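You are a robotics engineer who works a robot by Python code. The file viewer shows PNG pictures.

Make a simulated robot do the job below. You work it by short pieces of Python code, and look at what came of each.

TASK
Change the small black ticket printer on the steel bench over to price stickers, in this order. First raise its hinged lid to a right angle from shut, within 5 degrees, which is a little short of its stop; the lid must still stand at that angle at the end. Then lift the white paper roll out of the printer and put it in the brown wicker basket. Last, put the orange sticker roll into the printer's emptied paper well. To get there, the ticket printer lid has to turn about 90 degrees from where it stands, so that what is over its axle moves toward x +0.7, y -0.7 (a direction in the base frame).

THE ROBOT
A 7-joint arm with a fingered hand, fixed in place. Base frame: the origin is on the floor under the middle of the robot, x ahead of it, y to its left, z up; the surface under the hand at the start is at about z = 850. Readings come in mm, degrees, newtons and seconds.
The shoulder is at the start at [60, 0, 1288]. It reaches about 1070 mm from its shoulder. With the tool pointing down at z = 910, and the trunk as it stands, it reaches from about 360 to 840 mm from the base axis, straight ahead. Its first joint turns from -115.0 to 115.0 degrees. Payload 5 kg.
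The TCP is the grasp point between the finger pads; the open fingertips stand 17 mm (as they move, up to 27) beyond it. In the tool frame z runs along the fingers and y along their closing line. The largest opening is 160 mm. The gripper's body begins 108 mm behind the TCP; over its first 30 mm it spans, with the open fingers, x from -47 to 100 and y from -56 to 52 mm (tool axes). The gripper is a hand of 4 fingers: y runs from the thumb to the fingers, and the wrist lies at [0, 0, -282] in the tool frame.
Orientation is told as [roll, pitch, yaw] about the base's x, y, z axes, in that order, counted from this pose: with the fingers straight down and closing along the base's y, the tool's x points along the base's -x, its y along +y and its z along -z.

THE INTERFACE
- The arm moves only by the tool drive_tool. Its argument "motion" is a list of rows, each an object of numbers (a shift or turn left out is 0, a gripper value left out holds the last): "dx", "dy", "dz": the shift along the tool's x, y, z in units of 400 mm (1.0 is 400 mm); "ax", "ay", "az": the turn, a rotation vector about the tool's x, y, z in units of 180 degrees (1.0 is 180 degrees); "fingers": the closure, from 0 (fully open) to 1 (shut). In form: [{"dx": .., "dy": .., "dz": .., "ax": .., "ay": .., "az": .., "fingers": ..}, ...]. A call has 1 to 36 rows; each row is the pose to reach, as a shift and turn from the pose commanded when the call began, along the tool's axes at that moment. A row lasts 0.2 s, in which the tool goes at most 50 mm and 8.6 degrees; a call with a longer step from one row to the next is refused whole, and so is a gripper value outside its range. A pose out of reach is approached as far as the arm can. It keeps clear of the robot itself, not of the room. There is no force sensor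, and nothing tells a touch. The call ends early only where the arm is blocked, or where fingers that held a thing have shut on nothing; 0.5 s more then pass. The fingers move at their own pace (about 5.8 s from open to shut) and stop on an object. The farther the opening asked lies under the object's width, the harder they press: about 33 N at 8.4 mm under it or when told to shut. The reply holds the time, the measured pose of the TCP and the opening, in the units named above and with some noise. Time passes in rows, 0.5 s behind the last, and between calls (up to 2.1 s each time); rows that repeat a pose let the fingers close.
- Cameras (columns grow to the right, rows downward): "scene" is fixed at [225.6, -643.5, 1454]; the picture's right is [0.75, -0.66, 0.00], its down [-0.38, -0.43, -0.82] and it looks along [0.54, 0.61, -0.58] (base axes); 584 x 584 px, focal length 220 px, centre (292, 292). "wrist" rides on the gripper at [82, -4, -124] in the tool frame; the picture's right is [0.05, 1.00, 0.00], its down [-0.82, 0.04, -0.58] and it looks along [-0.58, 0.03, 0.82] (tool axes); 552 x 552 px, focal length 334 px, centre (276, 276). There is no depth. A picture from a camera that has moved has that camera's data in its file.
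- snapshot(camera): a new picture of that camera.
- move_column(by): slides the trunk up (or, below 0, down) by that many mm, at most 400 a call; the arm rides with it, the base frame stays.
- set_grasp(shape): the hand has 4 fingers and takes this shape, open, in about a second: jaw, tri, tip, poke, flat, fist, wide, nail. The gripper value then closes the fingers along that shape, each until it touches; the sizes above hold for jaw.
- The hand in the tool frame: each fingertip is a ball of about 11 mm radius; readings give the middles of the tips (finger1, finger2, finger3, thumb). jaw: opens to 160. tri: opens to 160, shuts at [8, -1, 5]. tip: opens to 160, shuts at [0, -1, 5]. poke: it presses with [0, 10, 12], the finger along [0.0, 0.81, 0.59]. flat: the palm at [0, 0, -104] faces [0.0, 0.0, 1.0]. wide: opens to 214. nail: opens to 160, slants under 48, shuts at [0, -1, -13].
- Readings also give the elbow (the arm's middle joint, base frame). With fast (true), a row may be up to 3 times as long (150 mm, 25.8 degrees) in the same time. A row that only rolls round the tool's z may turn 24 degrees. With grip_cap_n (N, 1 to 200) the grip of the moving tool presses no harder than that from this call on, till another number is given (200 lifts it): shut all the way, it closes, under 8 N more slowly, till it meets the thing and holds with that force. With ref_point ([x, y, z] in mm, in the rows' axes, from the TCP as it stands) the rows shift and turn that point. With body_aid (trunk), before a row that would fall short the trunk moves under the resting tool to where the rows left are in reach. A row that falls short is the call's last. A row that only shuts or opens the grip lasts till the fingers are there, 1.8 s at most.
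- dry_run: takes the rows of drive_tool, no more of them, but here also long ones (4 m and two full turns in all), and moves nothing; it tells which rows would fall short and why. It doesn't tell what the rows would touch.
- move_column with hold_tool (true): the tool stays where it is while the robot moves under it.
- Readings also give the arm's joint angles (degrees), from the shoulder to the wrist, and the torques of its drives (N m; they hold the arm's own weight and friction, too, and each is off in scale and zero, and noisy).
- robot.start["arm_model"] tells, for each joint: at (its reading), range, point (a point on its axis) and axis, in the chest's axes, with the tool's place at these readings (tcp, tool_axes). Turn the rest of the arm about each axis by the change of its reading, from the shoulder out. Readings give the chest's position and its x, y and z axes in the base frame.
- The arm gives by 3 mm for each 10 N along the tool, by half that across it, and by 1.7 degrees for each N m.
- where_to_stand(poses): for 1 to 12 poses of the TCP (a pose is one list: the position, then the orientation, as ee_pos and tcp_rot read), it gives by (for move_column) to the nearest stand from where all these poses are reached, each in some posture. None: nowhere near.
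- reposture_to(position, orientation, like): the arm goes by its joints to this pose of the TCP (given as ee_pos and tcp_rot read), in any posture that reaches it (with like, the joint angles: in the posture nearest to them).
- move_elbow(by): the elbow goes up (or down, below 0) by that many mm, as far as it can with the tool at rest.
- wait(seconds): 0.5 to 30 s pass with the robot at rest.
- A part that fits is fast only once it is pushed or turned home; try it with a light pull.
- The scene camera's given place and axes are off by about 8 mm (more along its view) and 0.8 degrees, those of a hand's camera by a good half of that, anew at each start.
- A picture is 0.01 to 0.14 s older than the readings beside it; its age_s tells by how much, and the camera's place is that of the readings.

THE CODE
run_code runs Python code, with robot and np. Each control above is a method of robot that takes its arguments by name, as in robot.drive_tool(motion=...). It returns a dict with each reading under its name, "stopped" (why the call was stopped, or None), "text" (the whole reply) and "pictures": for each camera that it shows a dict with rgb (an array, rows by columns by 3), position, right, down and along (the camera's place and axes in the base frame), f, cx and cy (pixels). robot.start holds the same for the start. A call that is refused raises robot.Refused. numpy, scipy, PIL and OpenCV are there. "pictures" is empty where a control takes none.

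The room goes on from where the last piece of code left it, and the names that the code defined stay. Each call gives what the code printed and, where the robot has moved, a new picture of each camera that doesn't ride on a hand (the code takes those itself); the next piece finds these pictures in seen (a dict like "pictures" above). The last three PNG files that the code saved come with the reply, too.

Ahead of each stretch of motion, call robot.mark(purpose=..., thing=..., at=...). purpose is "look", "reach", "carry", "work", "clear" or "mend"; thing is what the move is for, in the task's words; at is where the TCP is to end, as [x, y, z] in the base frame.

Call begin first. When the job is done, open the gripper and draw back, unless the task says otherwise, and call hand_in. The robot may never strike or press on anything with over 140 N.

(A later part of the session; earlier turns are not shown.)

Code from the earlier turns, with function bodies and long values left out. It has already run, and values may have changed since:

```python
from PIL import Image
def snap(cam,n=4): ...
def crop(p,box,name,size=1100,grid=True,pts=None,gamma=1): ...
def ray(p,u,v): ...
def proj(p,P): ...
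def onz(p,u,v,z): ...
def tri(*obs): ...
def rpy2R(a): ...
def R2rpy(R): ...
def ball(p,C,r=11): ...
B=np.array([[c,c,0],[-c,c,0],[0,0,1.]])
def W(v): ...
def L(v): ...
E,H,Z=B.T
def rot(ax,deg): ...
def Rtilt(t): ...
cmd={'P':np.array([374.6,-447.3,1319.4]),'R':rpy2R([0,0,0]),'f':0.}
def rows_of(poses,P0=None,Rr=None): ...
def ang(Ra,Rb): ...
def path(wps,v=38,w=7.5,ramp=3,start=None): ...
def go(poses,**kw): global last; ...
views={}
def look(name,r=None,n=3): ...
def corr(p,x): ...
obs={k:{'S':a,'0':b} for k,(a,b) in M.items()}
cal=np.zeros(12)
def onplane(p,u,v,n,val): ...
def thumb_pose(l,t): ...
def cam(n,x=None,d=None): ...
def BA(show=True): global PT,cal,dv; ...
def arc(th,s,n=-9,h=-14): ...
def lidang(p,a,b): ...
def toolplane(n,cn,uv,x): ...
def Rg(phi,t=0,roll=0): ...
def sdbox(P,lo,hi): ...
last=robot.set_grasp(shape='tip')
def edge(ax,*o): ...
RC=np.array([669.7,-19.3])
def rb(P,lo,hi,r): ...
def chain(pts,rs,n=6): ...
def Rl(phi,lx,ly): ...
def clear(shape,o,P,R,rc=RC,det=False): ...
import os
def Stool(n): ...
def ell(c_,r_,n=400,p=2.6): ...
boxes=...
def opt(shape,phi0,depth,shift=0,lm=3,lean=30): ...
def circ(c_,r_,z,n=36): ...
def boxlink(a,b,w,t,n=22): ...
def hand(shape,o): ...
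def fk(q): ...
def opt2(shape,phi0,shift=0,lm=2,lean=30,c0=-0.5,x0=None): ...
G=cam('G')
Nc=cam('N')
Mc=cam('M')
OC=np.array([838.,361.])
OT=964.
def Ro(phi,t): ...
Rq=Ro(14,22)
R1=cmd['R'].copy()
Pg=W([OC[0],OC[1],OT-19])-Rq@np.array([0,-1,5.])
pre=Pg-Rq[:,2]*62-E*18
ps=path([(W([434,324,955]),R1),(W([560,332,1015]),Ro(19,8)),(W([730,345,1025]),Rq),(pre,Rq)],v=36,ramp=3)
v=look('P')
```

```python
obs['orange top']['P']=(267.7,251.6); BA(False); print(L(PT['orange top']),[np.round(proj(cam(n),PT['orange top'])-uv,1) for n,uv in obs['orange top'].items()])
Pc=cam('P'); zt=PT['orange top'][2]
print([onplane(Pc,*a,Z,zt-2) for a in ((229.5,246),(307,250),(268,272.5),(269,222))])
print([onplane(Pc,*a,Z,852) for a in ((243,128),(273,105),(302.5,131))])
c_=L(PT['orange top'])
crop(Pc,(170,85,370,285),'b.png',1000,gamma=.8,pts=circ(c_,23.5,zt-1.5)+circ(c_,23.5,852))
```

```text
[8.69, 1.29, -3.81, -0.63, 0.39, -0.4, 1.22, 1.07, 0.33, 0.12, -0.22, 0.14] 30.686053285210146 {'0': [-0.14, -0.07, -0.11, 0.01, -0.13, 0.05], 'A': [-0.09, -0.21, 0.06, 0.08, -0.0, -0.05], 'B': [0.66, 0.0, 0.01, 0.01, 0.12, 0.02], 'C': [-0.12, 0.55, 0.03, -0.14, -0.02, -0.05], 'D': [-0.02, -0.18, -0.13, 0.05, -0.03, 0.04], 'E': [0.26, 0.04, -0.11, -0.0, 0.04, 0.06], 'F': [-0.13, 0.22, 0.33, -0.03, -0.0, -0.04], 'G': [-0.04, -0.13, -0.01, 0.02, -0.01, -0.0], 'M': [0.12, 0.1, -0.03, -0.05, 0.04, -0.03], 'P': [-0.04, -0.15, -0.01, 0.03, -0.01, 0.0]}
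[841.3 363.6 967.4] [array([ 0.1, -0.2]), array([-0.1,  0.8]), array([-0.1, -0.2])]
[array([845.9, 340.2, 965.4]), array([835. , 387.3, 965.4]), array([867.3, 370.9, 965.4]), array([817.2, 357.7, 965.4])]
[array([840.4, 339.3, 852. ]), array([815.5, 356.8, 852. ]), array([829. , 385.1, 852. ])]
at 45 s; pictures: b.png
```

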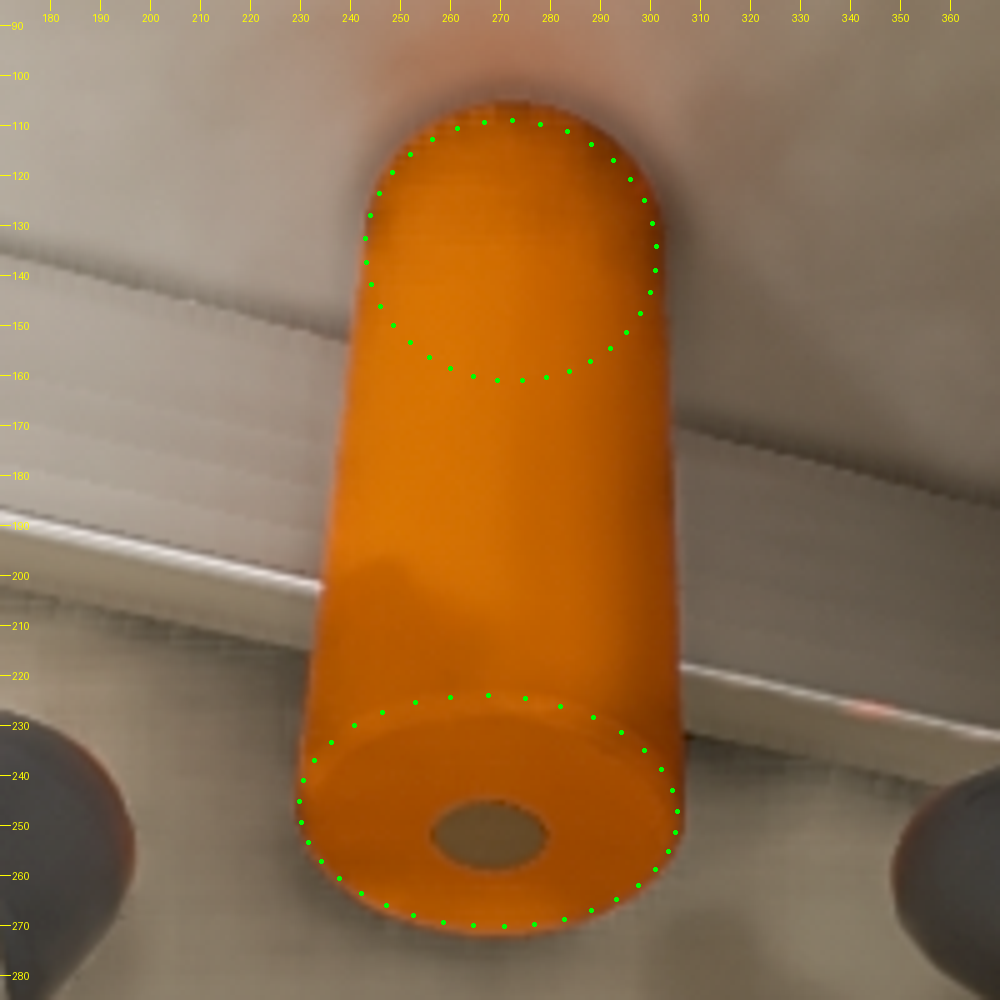

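```python
OC=np.array([840.4,363.4]); OT=968.
Pg=W([OC[0],OC[1],OT-22.5])-Rq@np.array([0,-1.3,5.])
ps=path([(Pg,Rq,0.61)],v=20,ramp=3)
robot.mark(purpose='reach',thing='orange sticker roll',at=Pg.tolist())
go(ps); v=look('Q')
X=onz(cam('Q'),276,276,OT)
t=v['R'].T@(W([*OC,OT-22.5])-v['P']); print('axis in tool',t)
crop(cam('Q'),(106,100,446,440),'a.png',1020,gamma=.8,pts=circ(OC,24.2,OT-1.5)+circ(OC,24.2,852)+[W([*OC,OT])])
if abs(t[0])<3 and abs(t[1]+1.3)<3:
    go([(cmd['P'],cmd['R'],1.0)],grip_cap_n=13); v=look('R')
    crop(cam('R'),(106,100,446,440),'b.png',1020,gamma=.8,pts=circ(OC,24.2,OT-1.5)+circ(OC,24.2,852)+[W([*OC,OT])])
```

```text
t: 46.6
ee_pos: [851.2, -337.5, 950.0]
tcp_rot: [0.0, -22.2, -31.1]
opening: 63.2
shape: tip
fingertips: [[29.8, 123.2, -14.7], [-0.1, 42.3, 6.8], [-30.1, 125.4, -14.6], [0.1, -44.0, 3.9]]
joint angles: [17.0, 75.5, -13.9, 41.3, -0.1, 49.3, -97.7]
joint torques: [-2.04, -46.52, -2.64, -12.42, 0.42, -0.36, -0.39]
elbow: [426.8, -123.8, 1347.9]
joints allow a turn about the tool's z of: [290.0, -80.0]
trunk travel left (down, up): [-897.0, 93.0]
chest position: [0.8, -0.5, 1287.3]
chest axes: [[1.0, 0.0, -0.0001], [0.0, 1.0, 0.0001], [0.0001, -0.0001, 1.0]]
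stopped None | local [840.5 363.2 950. ] err [ 2.3 -1.  -0.1] 0.22
axis in tool [1.8 0.2 4.1]
t: 48.3
ee_pos: [851.4, -337.4, 949.9]
tcp_rot: [0.1, -22.3, -31.1]
opening: 40.8
shape: tip
fingertips: [[29.3, 109.3, -3.3], [0.5, 29.8, 6.2], [-29.6, 111.8, -4.3], [0.1, -32.3, 4.1]]
joint angles: [17.0, 75.5, -13.9, 41.4, 0.0, 49.1, -97.7]
joint torques: [-2.17, -47.15, -2.81, -12.98, 0.31, -0.38, -0.38]
elbow: [428.0, -121.5, 1348.5]
joints allow a turn about the tool's z of: [290.0, -80.0]
trunk travel left (down, up): [-897.0, 93.0]
chest position: [0.9, -0.5, 1287.3]
chest axes: [[1.0, 0.0, -0.0002], [0.0, 1.0, 0.0001], [0.0002, -0.0001, 1.0]]
stopped None | local [840.6 363.5 949.9] err [ 2.3 -0.8 -0.2] 0.32
at 48 s; pictures: scene, a.png, b.png
```

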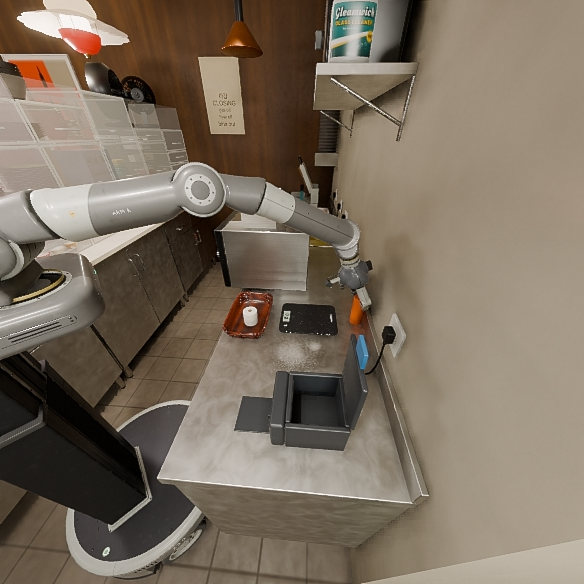

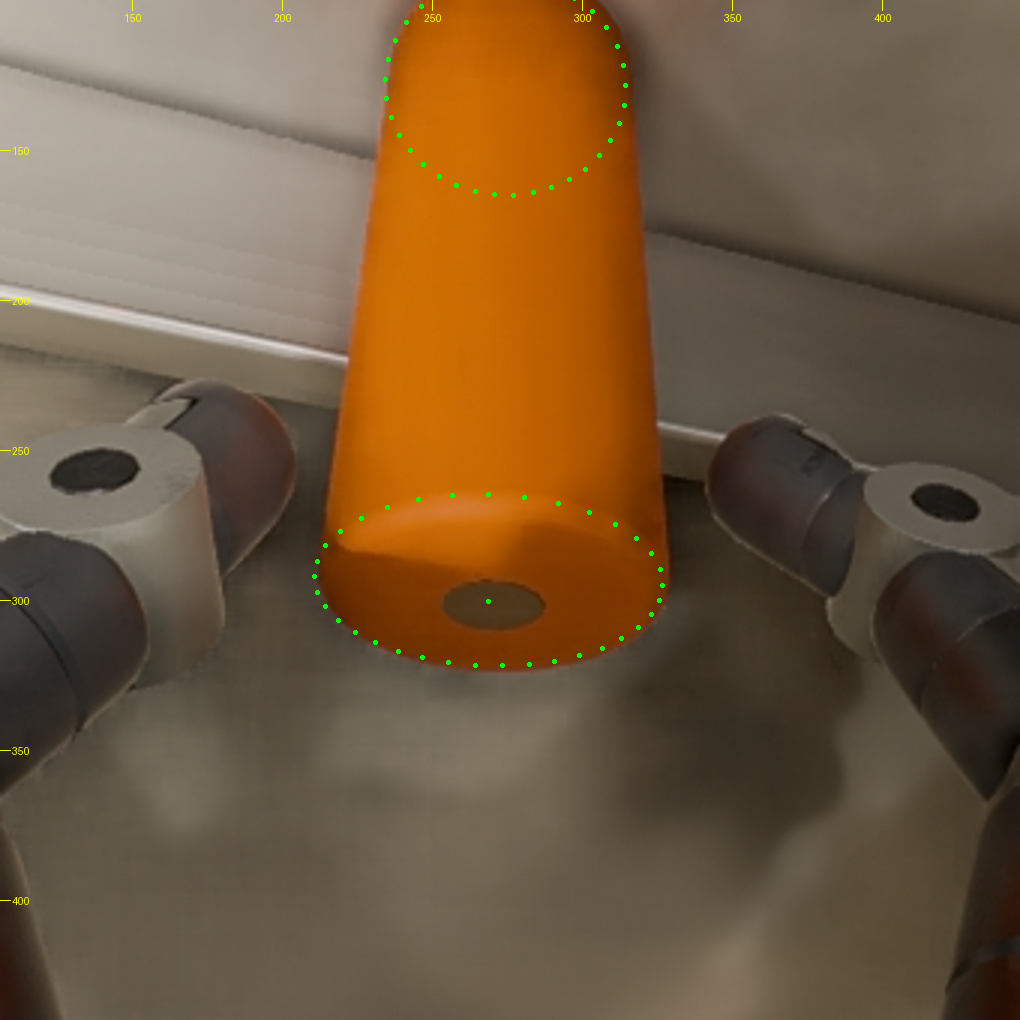

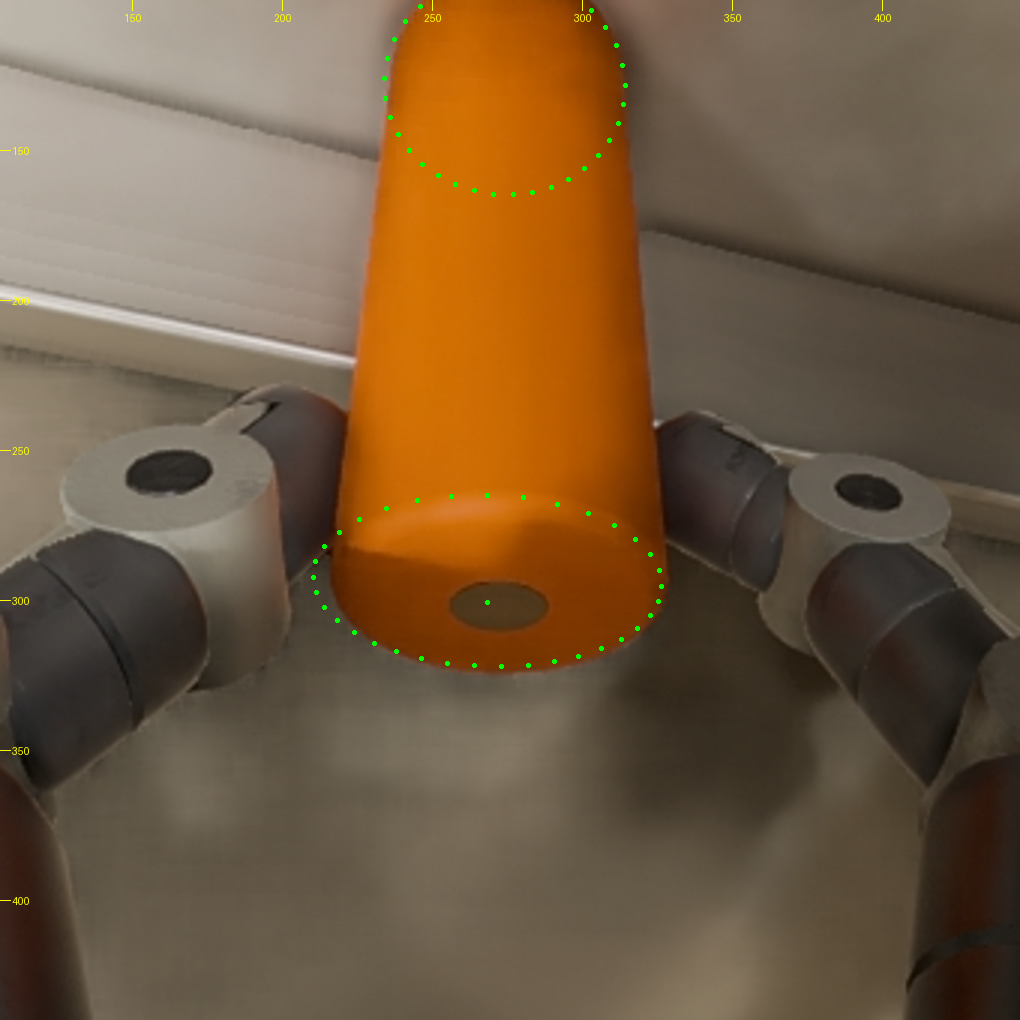

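```python
Rp=rot(Z,-8)@Rq
ps=path([(W([832,363,990]),Rq),(W([735,270,1070]),Rq),(W([672,110,1082]),Rp),(W([667,0,1080]),Rp),(W([667,-18.5,1058]),Rp)],v=33,ramp=4)
print(len(ps),robot.dry_run(motion=rows_of(ps+[(W([667,-18.5,961]),Rp)]))['text'])
m=[]
for q in ps:
    cl=clear('tip',46,L(q[0]),B.T@q[1])
    rim=np.array([L(p) for p in circ(L(q[0])[:2],24.2,q[0][2]-100)])
    m.append((round(min(cl.values())),round(min(rb(rim,*b).min() for b in boxes.values()))))
print(m); assert np.min(m)>15
robot.mark(purpose='carry',thing='orange sticker roll',at=W([667,-18.5,961]).tolist())
go(ps); v=look('T')
crop(cam('T'),(0,0,552,552),'b.png',1104,gamma=.7,pts=[PT['fw n'],PT['fw f']])
crop(corr(v['s'],cal[:6]),(210,260,410,460),'c.png',1000,gamma=.7)
```

```text
19 every row is in reach
fingertips at the last pose, as now bent (base frame): [[505.0, -382.0, 953.0], [479.0, -463.0, 956.0], [549.0, -416.0, 976.0], [439.0, -512.0, 958.0]]
[(244, 306), (243, 305), (239, 301), (223, 285), (201, 263), (179, 240), (157, 216), (133, 190), (112, 163), (91, 137), (73, 110), (60, 81), (50, 55), (45, 36), (47, 35), (48, 34), (49, 36), (49, 34), (49, 33)]
t: 52.5
ee_pos: [460.0, -486.8, 1056.5]
tcp_rot: [0.1, -22.1, -38.9]
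opening: 40.4
shape: tip
fingertips: [[30.8, 95.0, 3.3], [0.5, 29.8, 6.2], [-30.2, 93.9, 5.0], [0.1, -32.3, 4.1]]
joint angles: [50.8, 32.6, -2.6, 107.2, 14.0, 22.9, -127.1]
joint torques: [-2.58, -32.64, -1.45, -10.62, 0.51, -0.32, -0.36]
elbow: [212.3, -190.0, 1590.9]
joints allow a turn about the tool's z of: [350.0, -100.0]
trunk travel left (down, up): [-897.0, 93.0]
chest position: [0.7, -0.7, 1287.0]
chest axes: [[1.0, 0.0, 0.0], [0.0, 1.0, 0.0002], [0.0, -0.0002, 1.0]]
stopped None | local [ 669.5  -19.  1056.5] err [ 2.5 -0.5 -1.5] 0.19
at 52 s; pictures: scene, b.png, c.png
```

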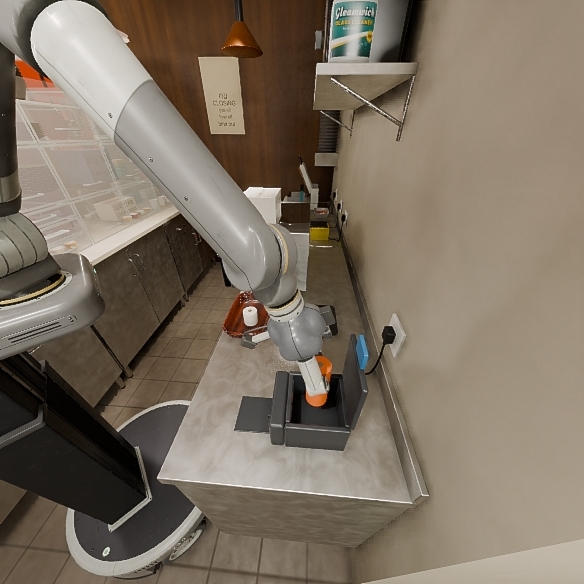

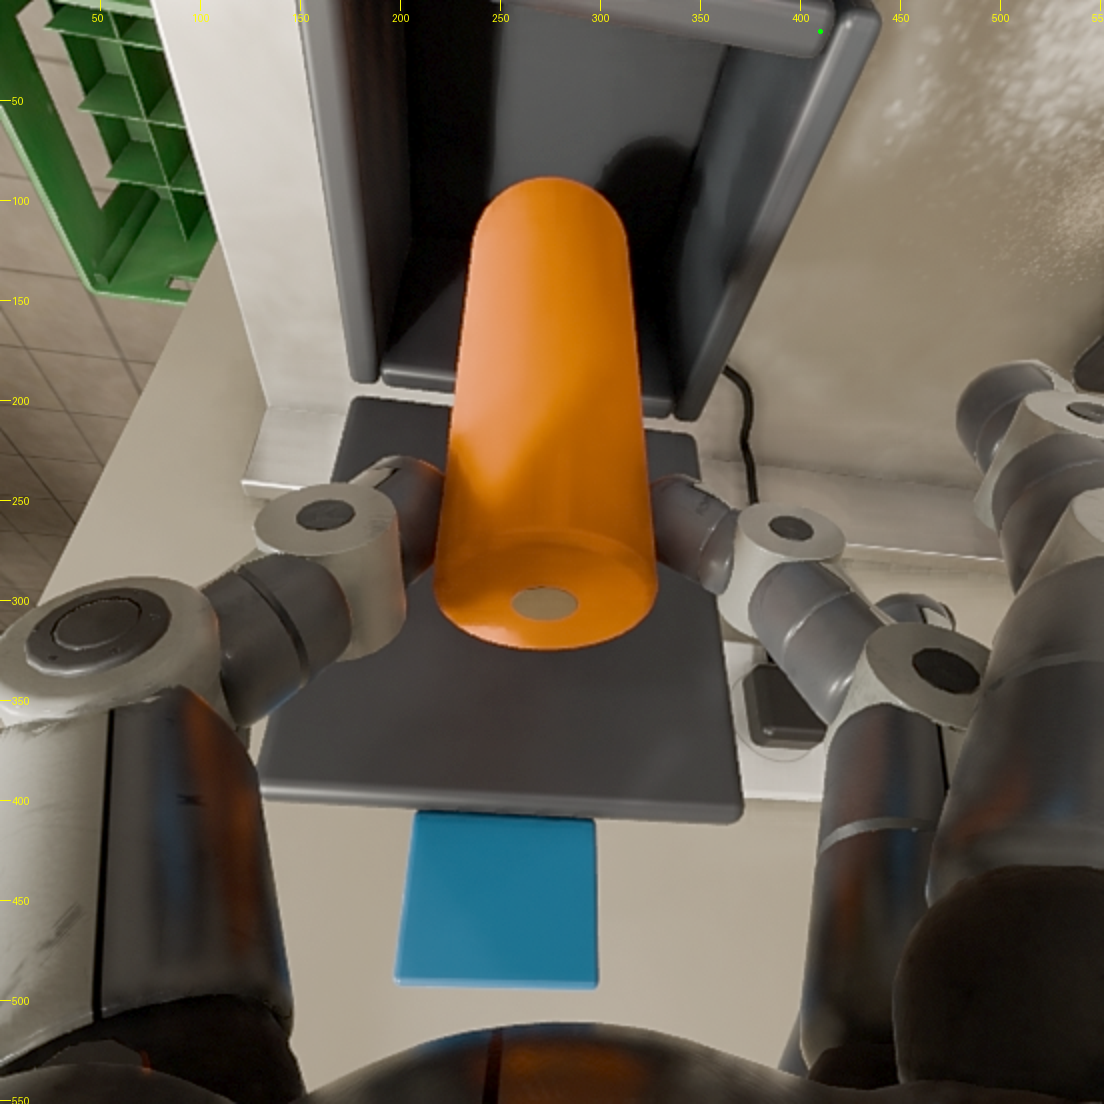

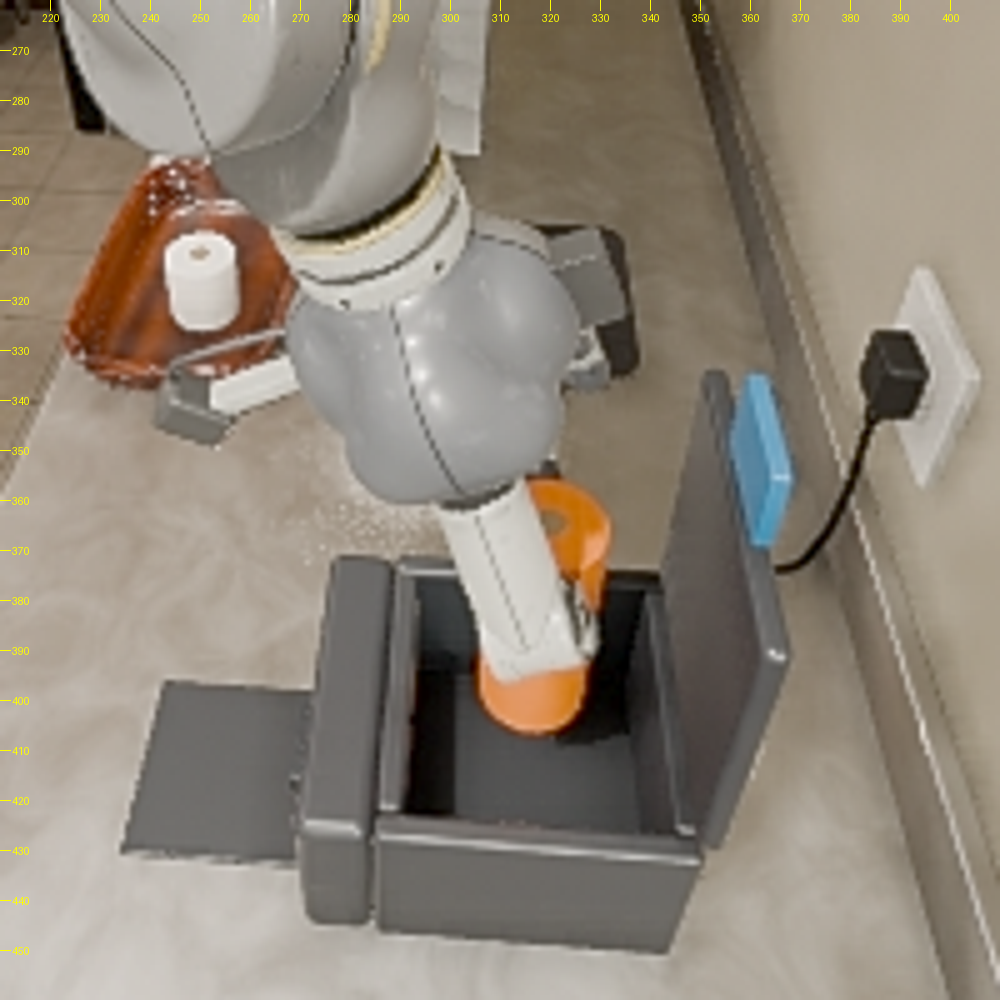

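```python
ps=[(W([667.3,-18.5,z]),Rp) for z in (1049,1031,1010,990,976,967,962,960)]
robot.mark(purpose='carry',thing='orange sticker roll',at=ps[-1][0].tolist())
go(ps); v=look('U')
print({k:round(float(x),1) for k,x in clear('tip',64,L(v['P']),B.T@v['R']).items() if x<15 and 'roll' not in k})
ims=[]
for n in 'RTU':
    crop(views[n]['w'],(196,70,356,340),'t.png',900,gamma=.8); ims.append(np.array(Image.open('t.png')))
os.remove('t.png'); Image.fromarray(np.hstack(ims)).save('a.png')
crop(cam('U'),(0,0,552,552),'b.png',1104,gamma=.6)
```

```text
t: 54.2
ee_pos: [459.7, -486.5, 961.8]
tcp_rot: [0.0, -22.2, -38.9]
opening: 40.8
shape: tip
fingertips: [[30.8, 95.0, 3.3], [0.5, 29.8, 6.2], [-30.2, 93.9, 5.0], [0.1, -32.3, 4.1]]
joint angles: [55.6, 43.2, 3.3, 106.7, 17.5, 10.6, -126.7]
joint torques: [-1.96, -31.65, -0.5, -7.88, 0.41, 0.11, -0.38]
elbow: [227.0, -241.6, 1543.5]
joints allow a turn about the tool's z of: [350.0, -120.0]
trunk travel left (down, up): [-897.0, 93.0]
chest position: [0.6, -0.5, 1287.1]
chest axes: [[1.0, 0.0, 0.0001], [0.0, 1.0, 0.0001], [-0.0001, -0.0001, 1.0]]
stopped None | local [669.1 -19.  961.8] err [ 1.8 -0.5  1.8] 0.22
{'th-near': 4.6, 'f2-far': 6.3}
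at 54 s; pictures: scene, a.png, b.png
```

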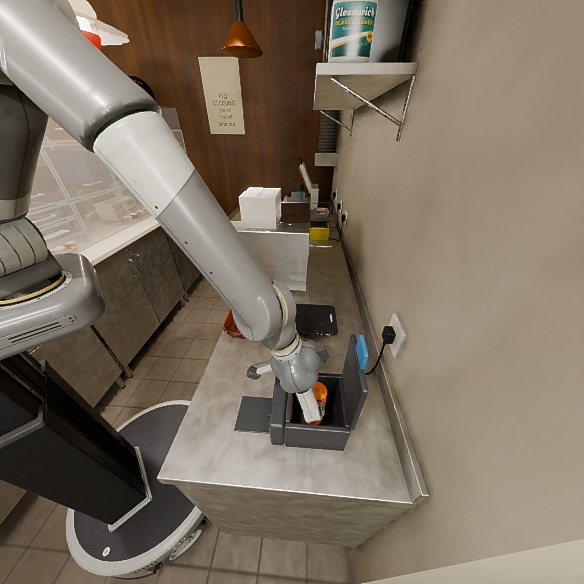

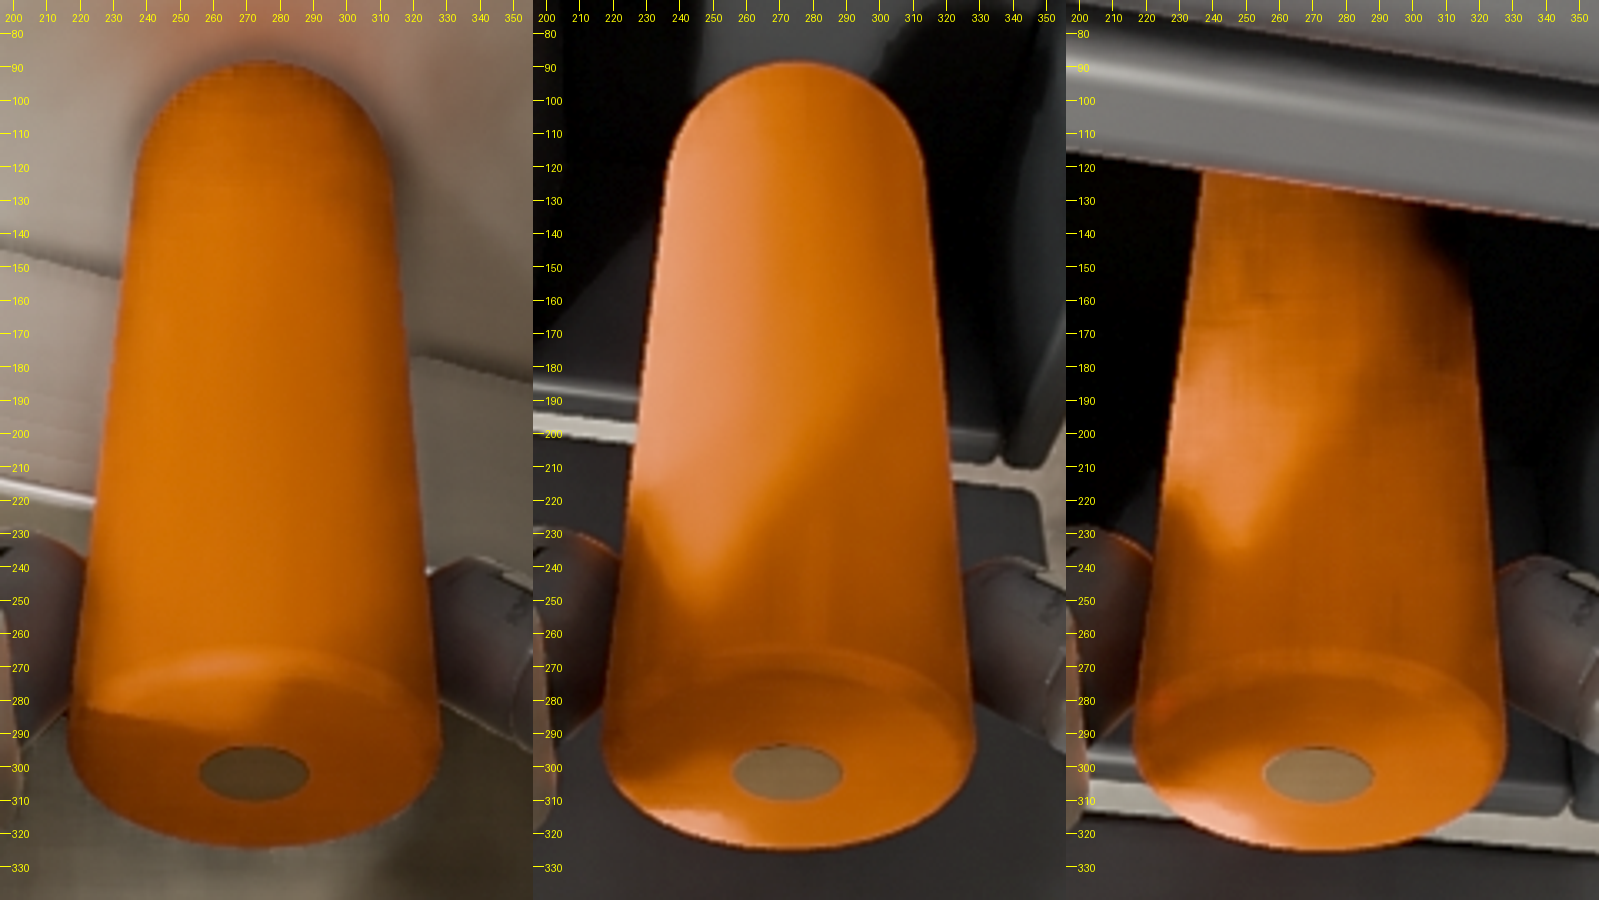

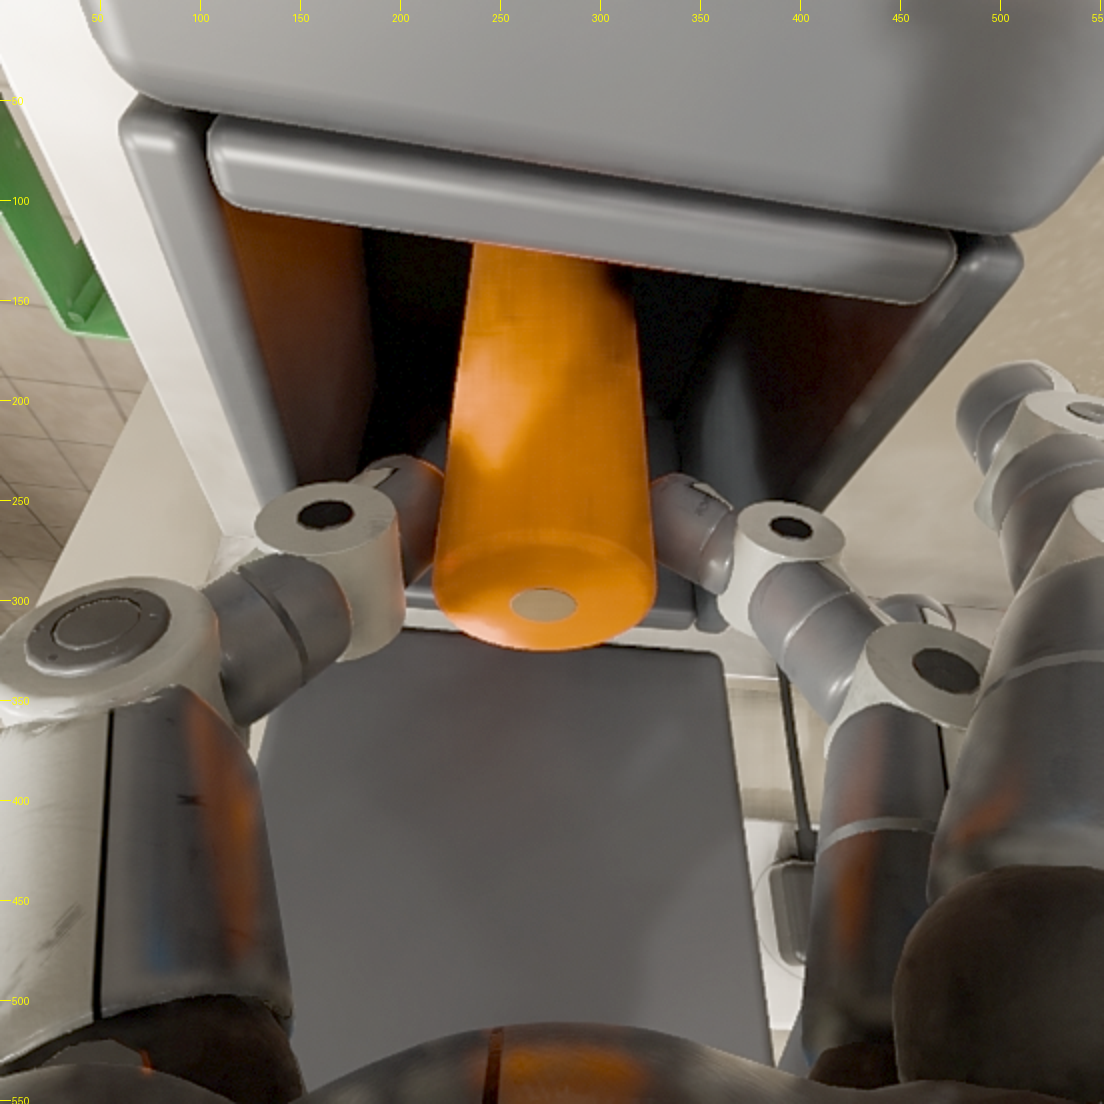

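```python
end=W([540,-25,1170])
robot.mark(purpose='clear',thing='orange sticker roll',at=end.tolist())
go([(cmd['P'],Rp,0.62)])
assert last['opening']>57
ps=path([(W([657,-19.5,995]),Rp,0.58),(W([625,-21,1060]),Rp,0.4),(end,Rp,0.0)],v=20,ramp=3)
print(len(ps),robot.dry_run(motion=rows_of(ps))['text'])
go(ps); v=look('V',n=6)
crop(cam('V'),(0,0,552,552),'b.png',1104,gamma=.6)
crop(corr(v['s'],cal[:6]),(210,280,390,460),'c.png',1260,gamma=.7,pts=[PT['tray nf'],PT['tray ff']])
```

```text
t: 55.7
ee_pos: [459.0, -485.7, 960.1]
tcp_rot: [0.1, -22.1, -38.9]
opening: 61.0
shape: tip
fingertips: [[30.1, 124.8, -14.6], [-0.2, 41.1, 6.0], [-30.2, 118.8, -9.6], [0.1, -43.0, 4.0]]
joint angles: [55.6, 43.3, 3.3, 106.7, 17.5, 10.6, -126.7]
joint torques: [-2.23, -34.56, -0.89, -9.27, 0.37, -0.21, -0.39]
elbow: [227.0, -241.6, 1543.5]
joints allow a turn about the tool's z of: [350.0, -120.0]
trunk travel left (down, up): [-897.0, 93.0]
chest position: [0.8, -0.6, 1287.0]
chest axes: [[1.0, 0.0, -0.0001], [0.0, 1.0, 0.0001], [0.0001, -0.0001, 1.0]]
stopped None | local [668.  -18.9 960.1] err [ 0.7 -0.4  0.1] 0.19
15 every row is in reach
fingertips at the last pose, as now bent (base frame): [[416.0, -283.0, 1173.0], [392.0, -370.0, 1165.0], [458.0, -323.0, 1191.0], [338.0, -434.0, 1167.0]]
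t: 59.2
ee_pos: [364.8, -400.8, 1169.8]
tcp_rot: [0.0, -22.1, -38.9]
opening: 158.7
shape: tip
fingertips: [[30.1, 124.8, -14.6], [0.1, 91.0, 5.6], [-30.4, 124.8, -15.1], [0.1, -93.2, 4.7]]
joint angles: [52.5, 6.7, -4.1, 125.8, 7.4, 31.4, -128.1]
joint torques: [-2.49, -21.79, -1.32, -11.28, 0.44, -0.09, -0.38]
elbow: [108.3, -69.9, 1670.2]
joints allow a turn about the tool's z of: [360.0, -50.0]
trunk travel left (down, up): [-897.0, 93.0]
chest position: [0.8, -0.6, 1287.5]
chest axes: [[1.0, 0.0, -0.0001], [0.0, 1.0, 0.0002], [0.0001, -0.0002, 1.0]]
stopped None | local [ 541.4  -25.5 1169.8] err [ 1.4 -0.5 -0.2] 0.14
at 59 s; pictures: scene, b.png, c.png
```

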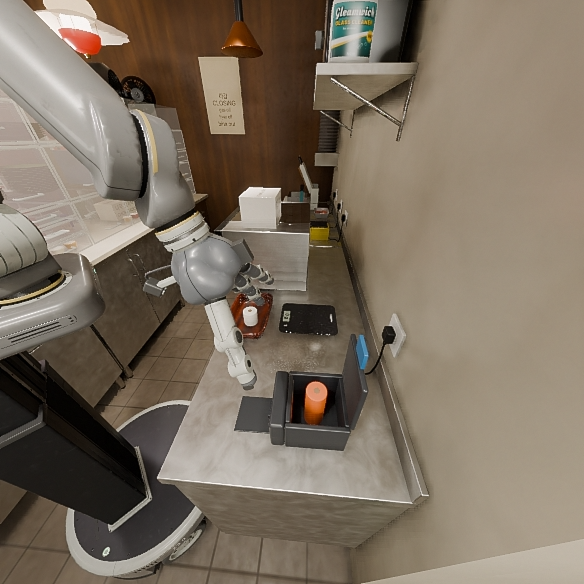

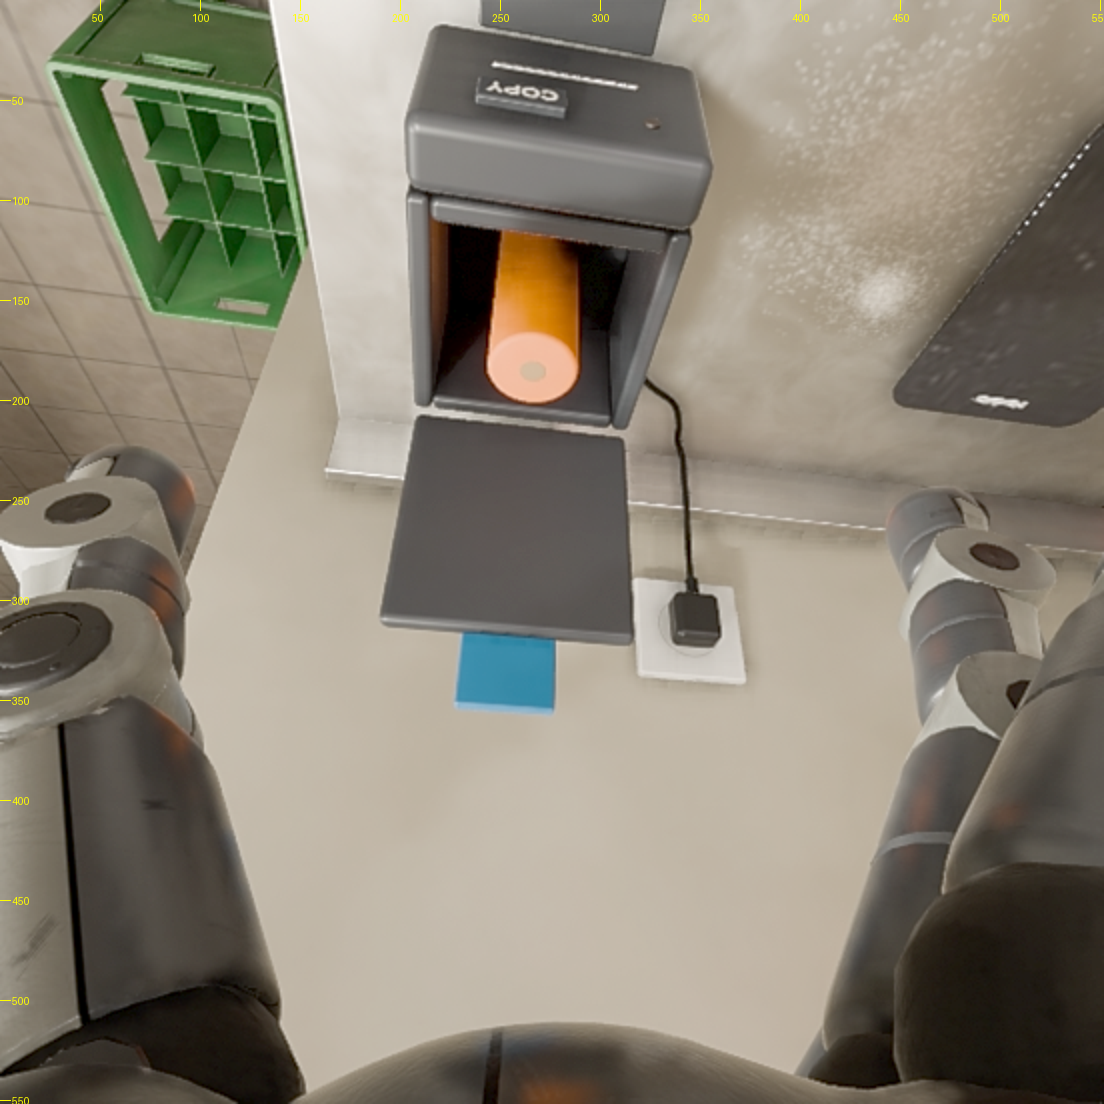

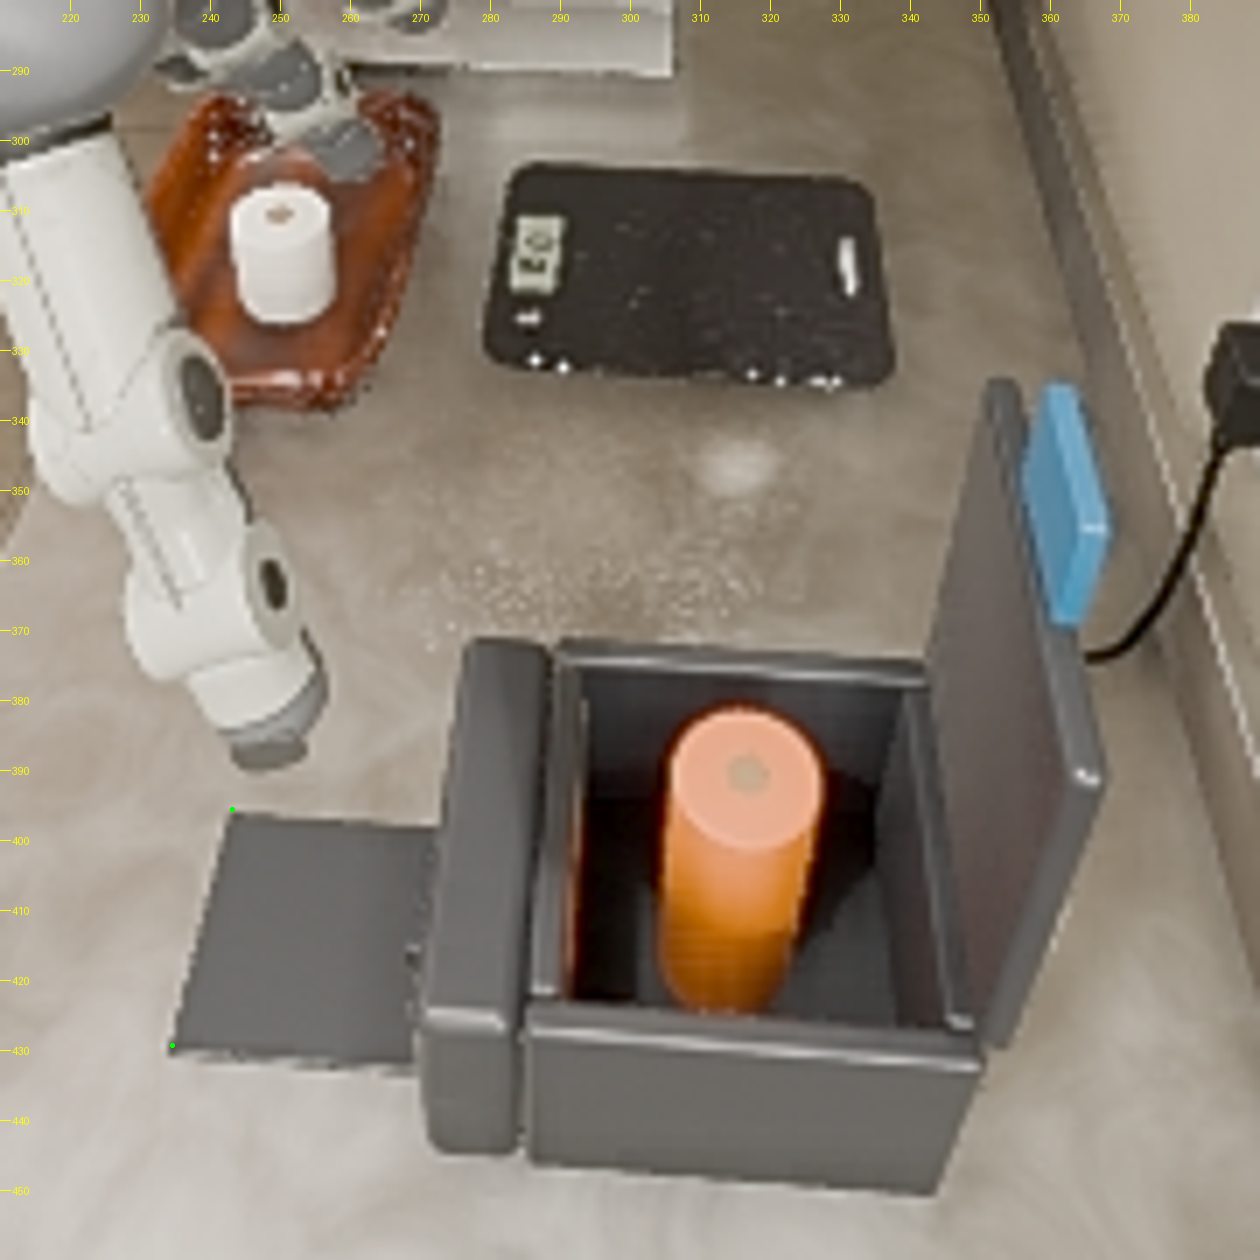

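```python
S=cam('S');V=cam('V')
print('scene edges',lidang(S,(353.8,429),(367.9,392.5)),lidang(S,(342.3,373),(351,335)))
a=L(tri((S,361.8,391),(V,190.5,310))[0]); b=L(tri((S,351,334.8),(V,316.5,319))[0]); c2=L(tri((S,342.6,372),(V,312.5,219))[0]); d2=L(tri((S,349.8,427),(V,208,207.5))[0])
print(a,b,c2,d2,[np.degrees(np.arctan2(u[2],-u[0])) for u in (a-d2,b-c2)])
print('orange top',L(tri((S,316.7,390.6),(V,266.5,185.5))[0]))
print('button',onplane(V,238.5,50,Z,931),onplane(cam('A'),203,158.5,Z,931),'paper',onplane(V,318.5,43.5,Z,891.2),L(PT['paper2']))
```

```text
scene edges 89.89239836876209 89.58852181538644
[ 732.8  -86.1 1102.3] [ 734.8   45.5 1099.4] [737.1  48.5 956. ] [734.8 -85.4 960.3] [np.float64(89.19887302577882), np.float64(89.09447107319023)]
orange top [667.  -20.7 981.2]
button [563.5 -59.8 931. ] [561.3 -59.5 931. ] paper [563.3  14.1 891.2] [564.5  14.8 891.4]
at 59 s; pictures: none, as the robot has not moved
```

Request:
hand_in()

```text
Handed in.
```

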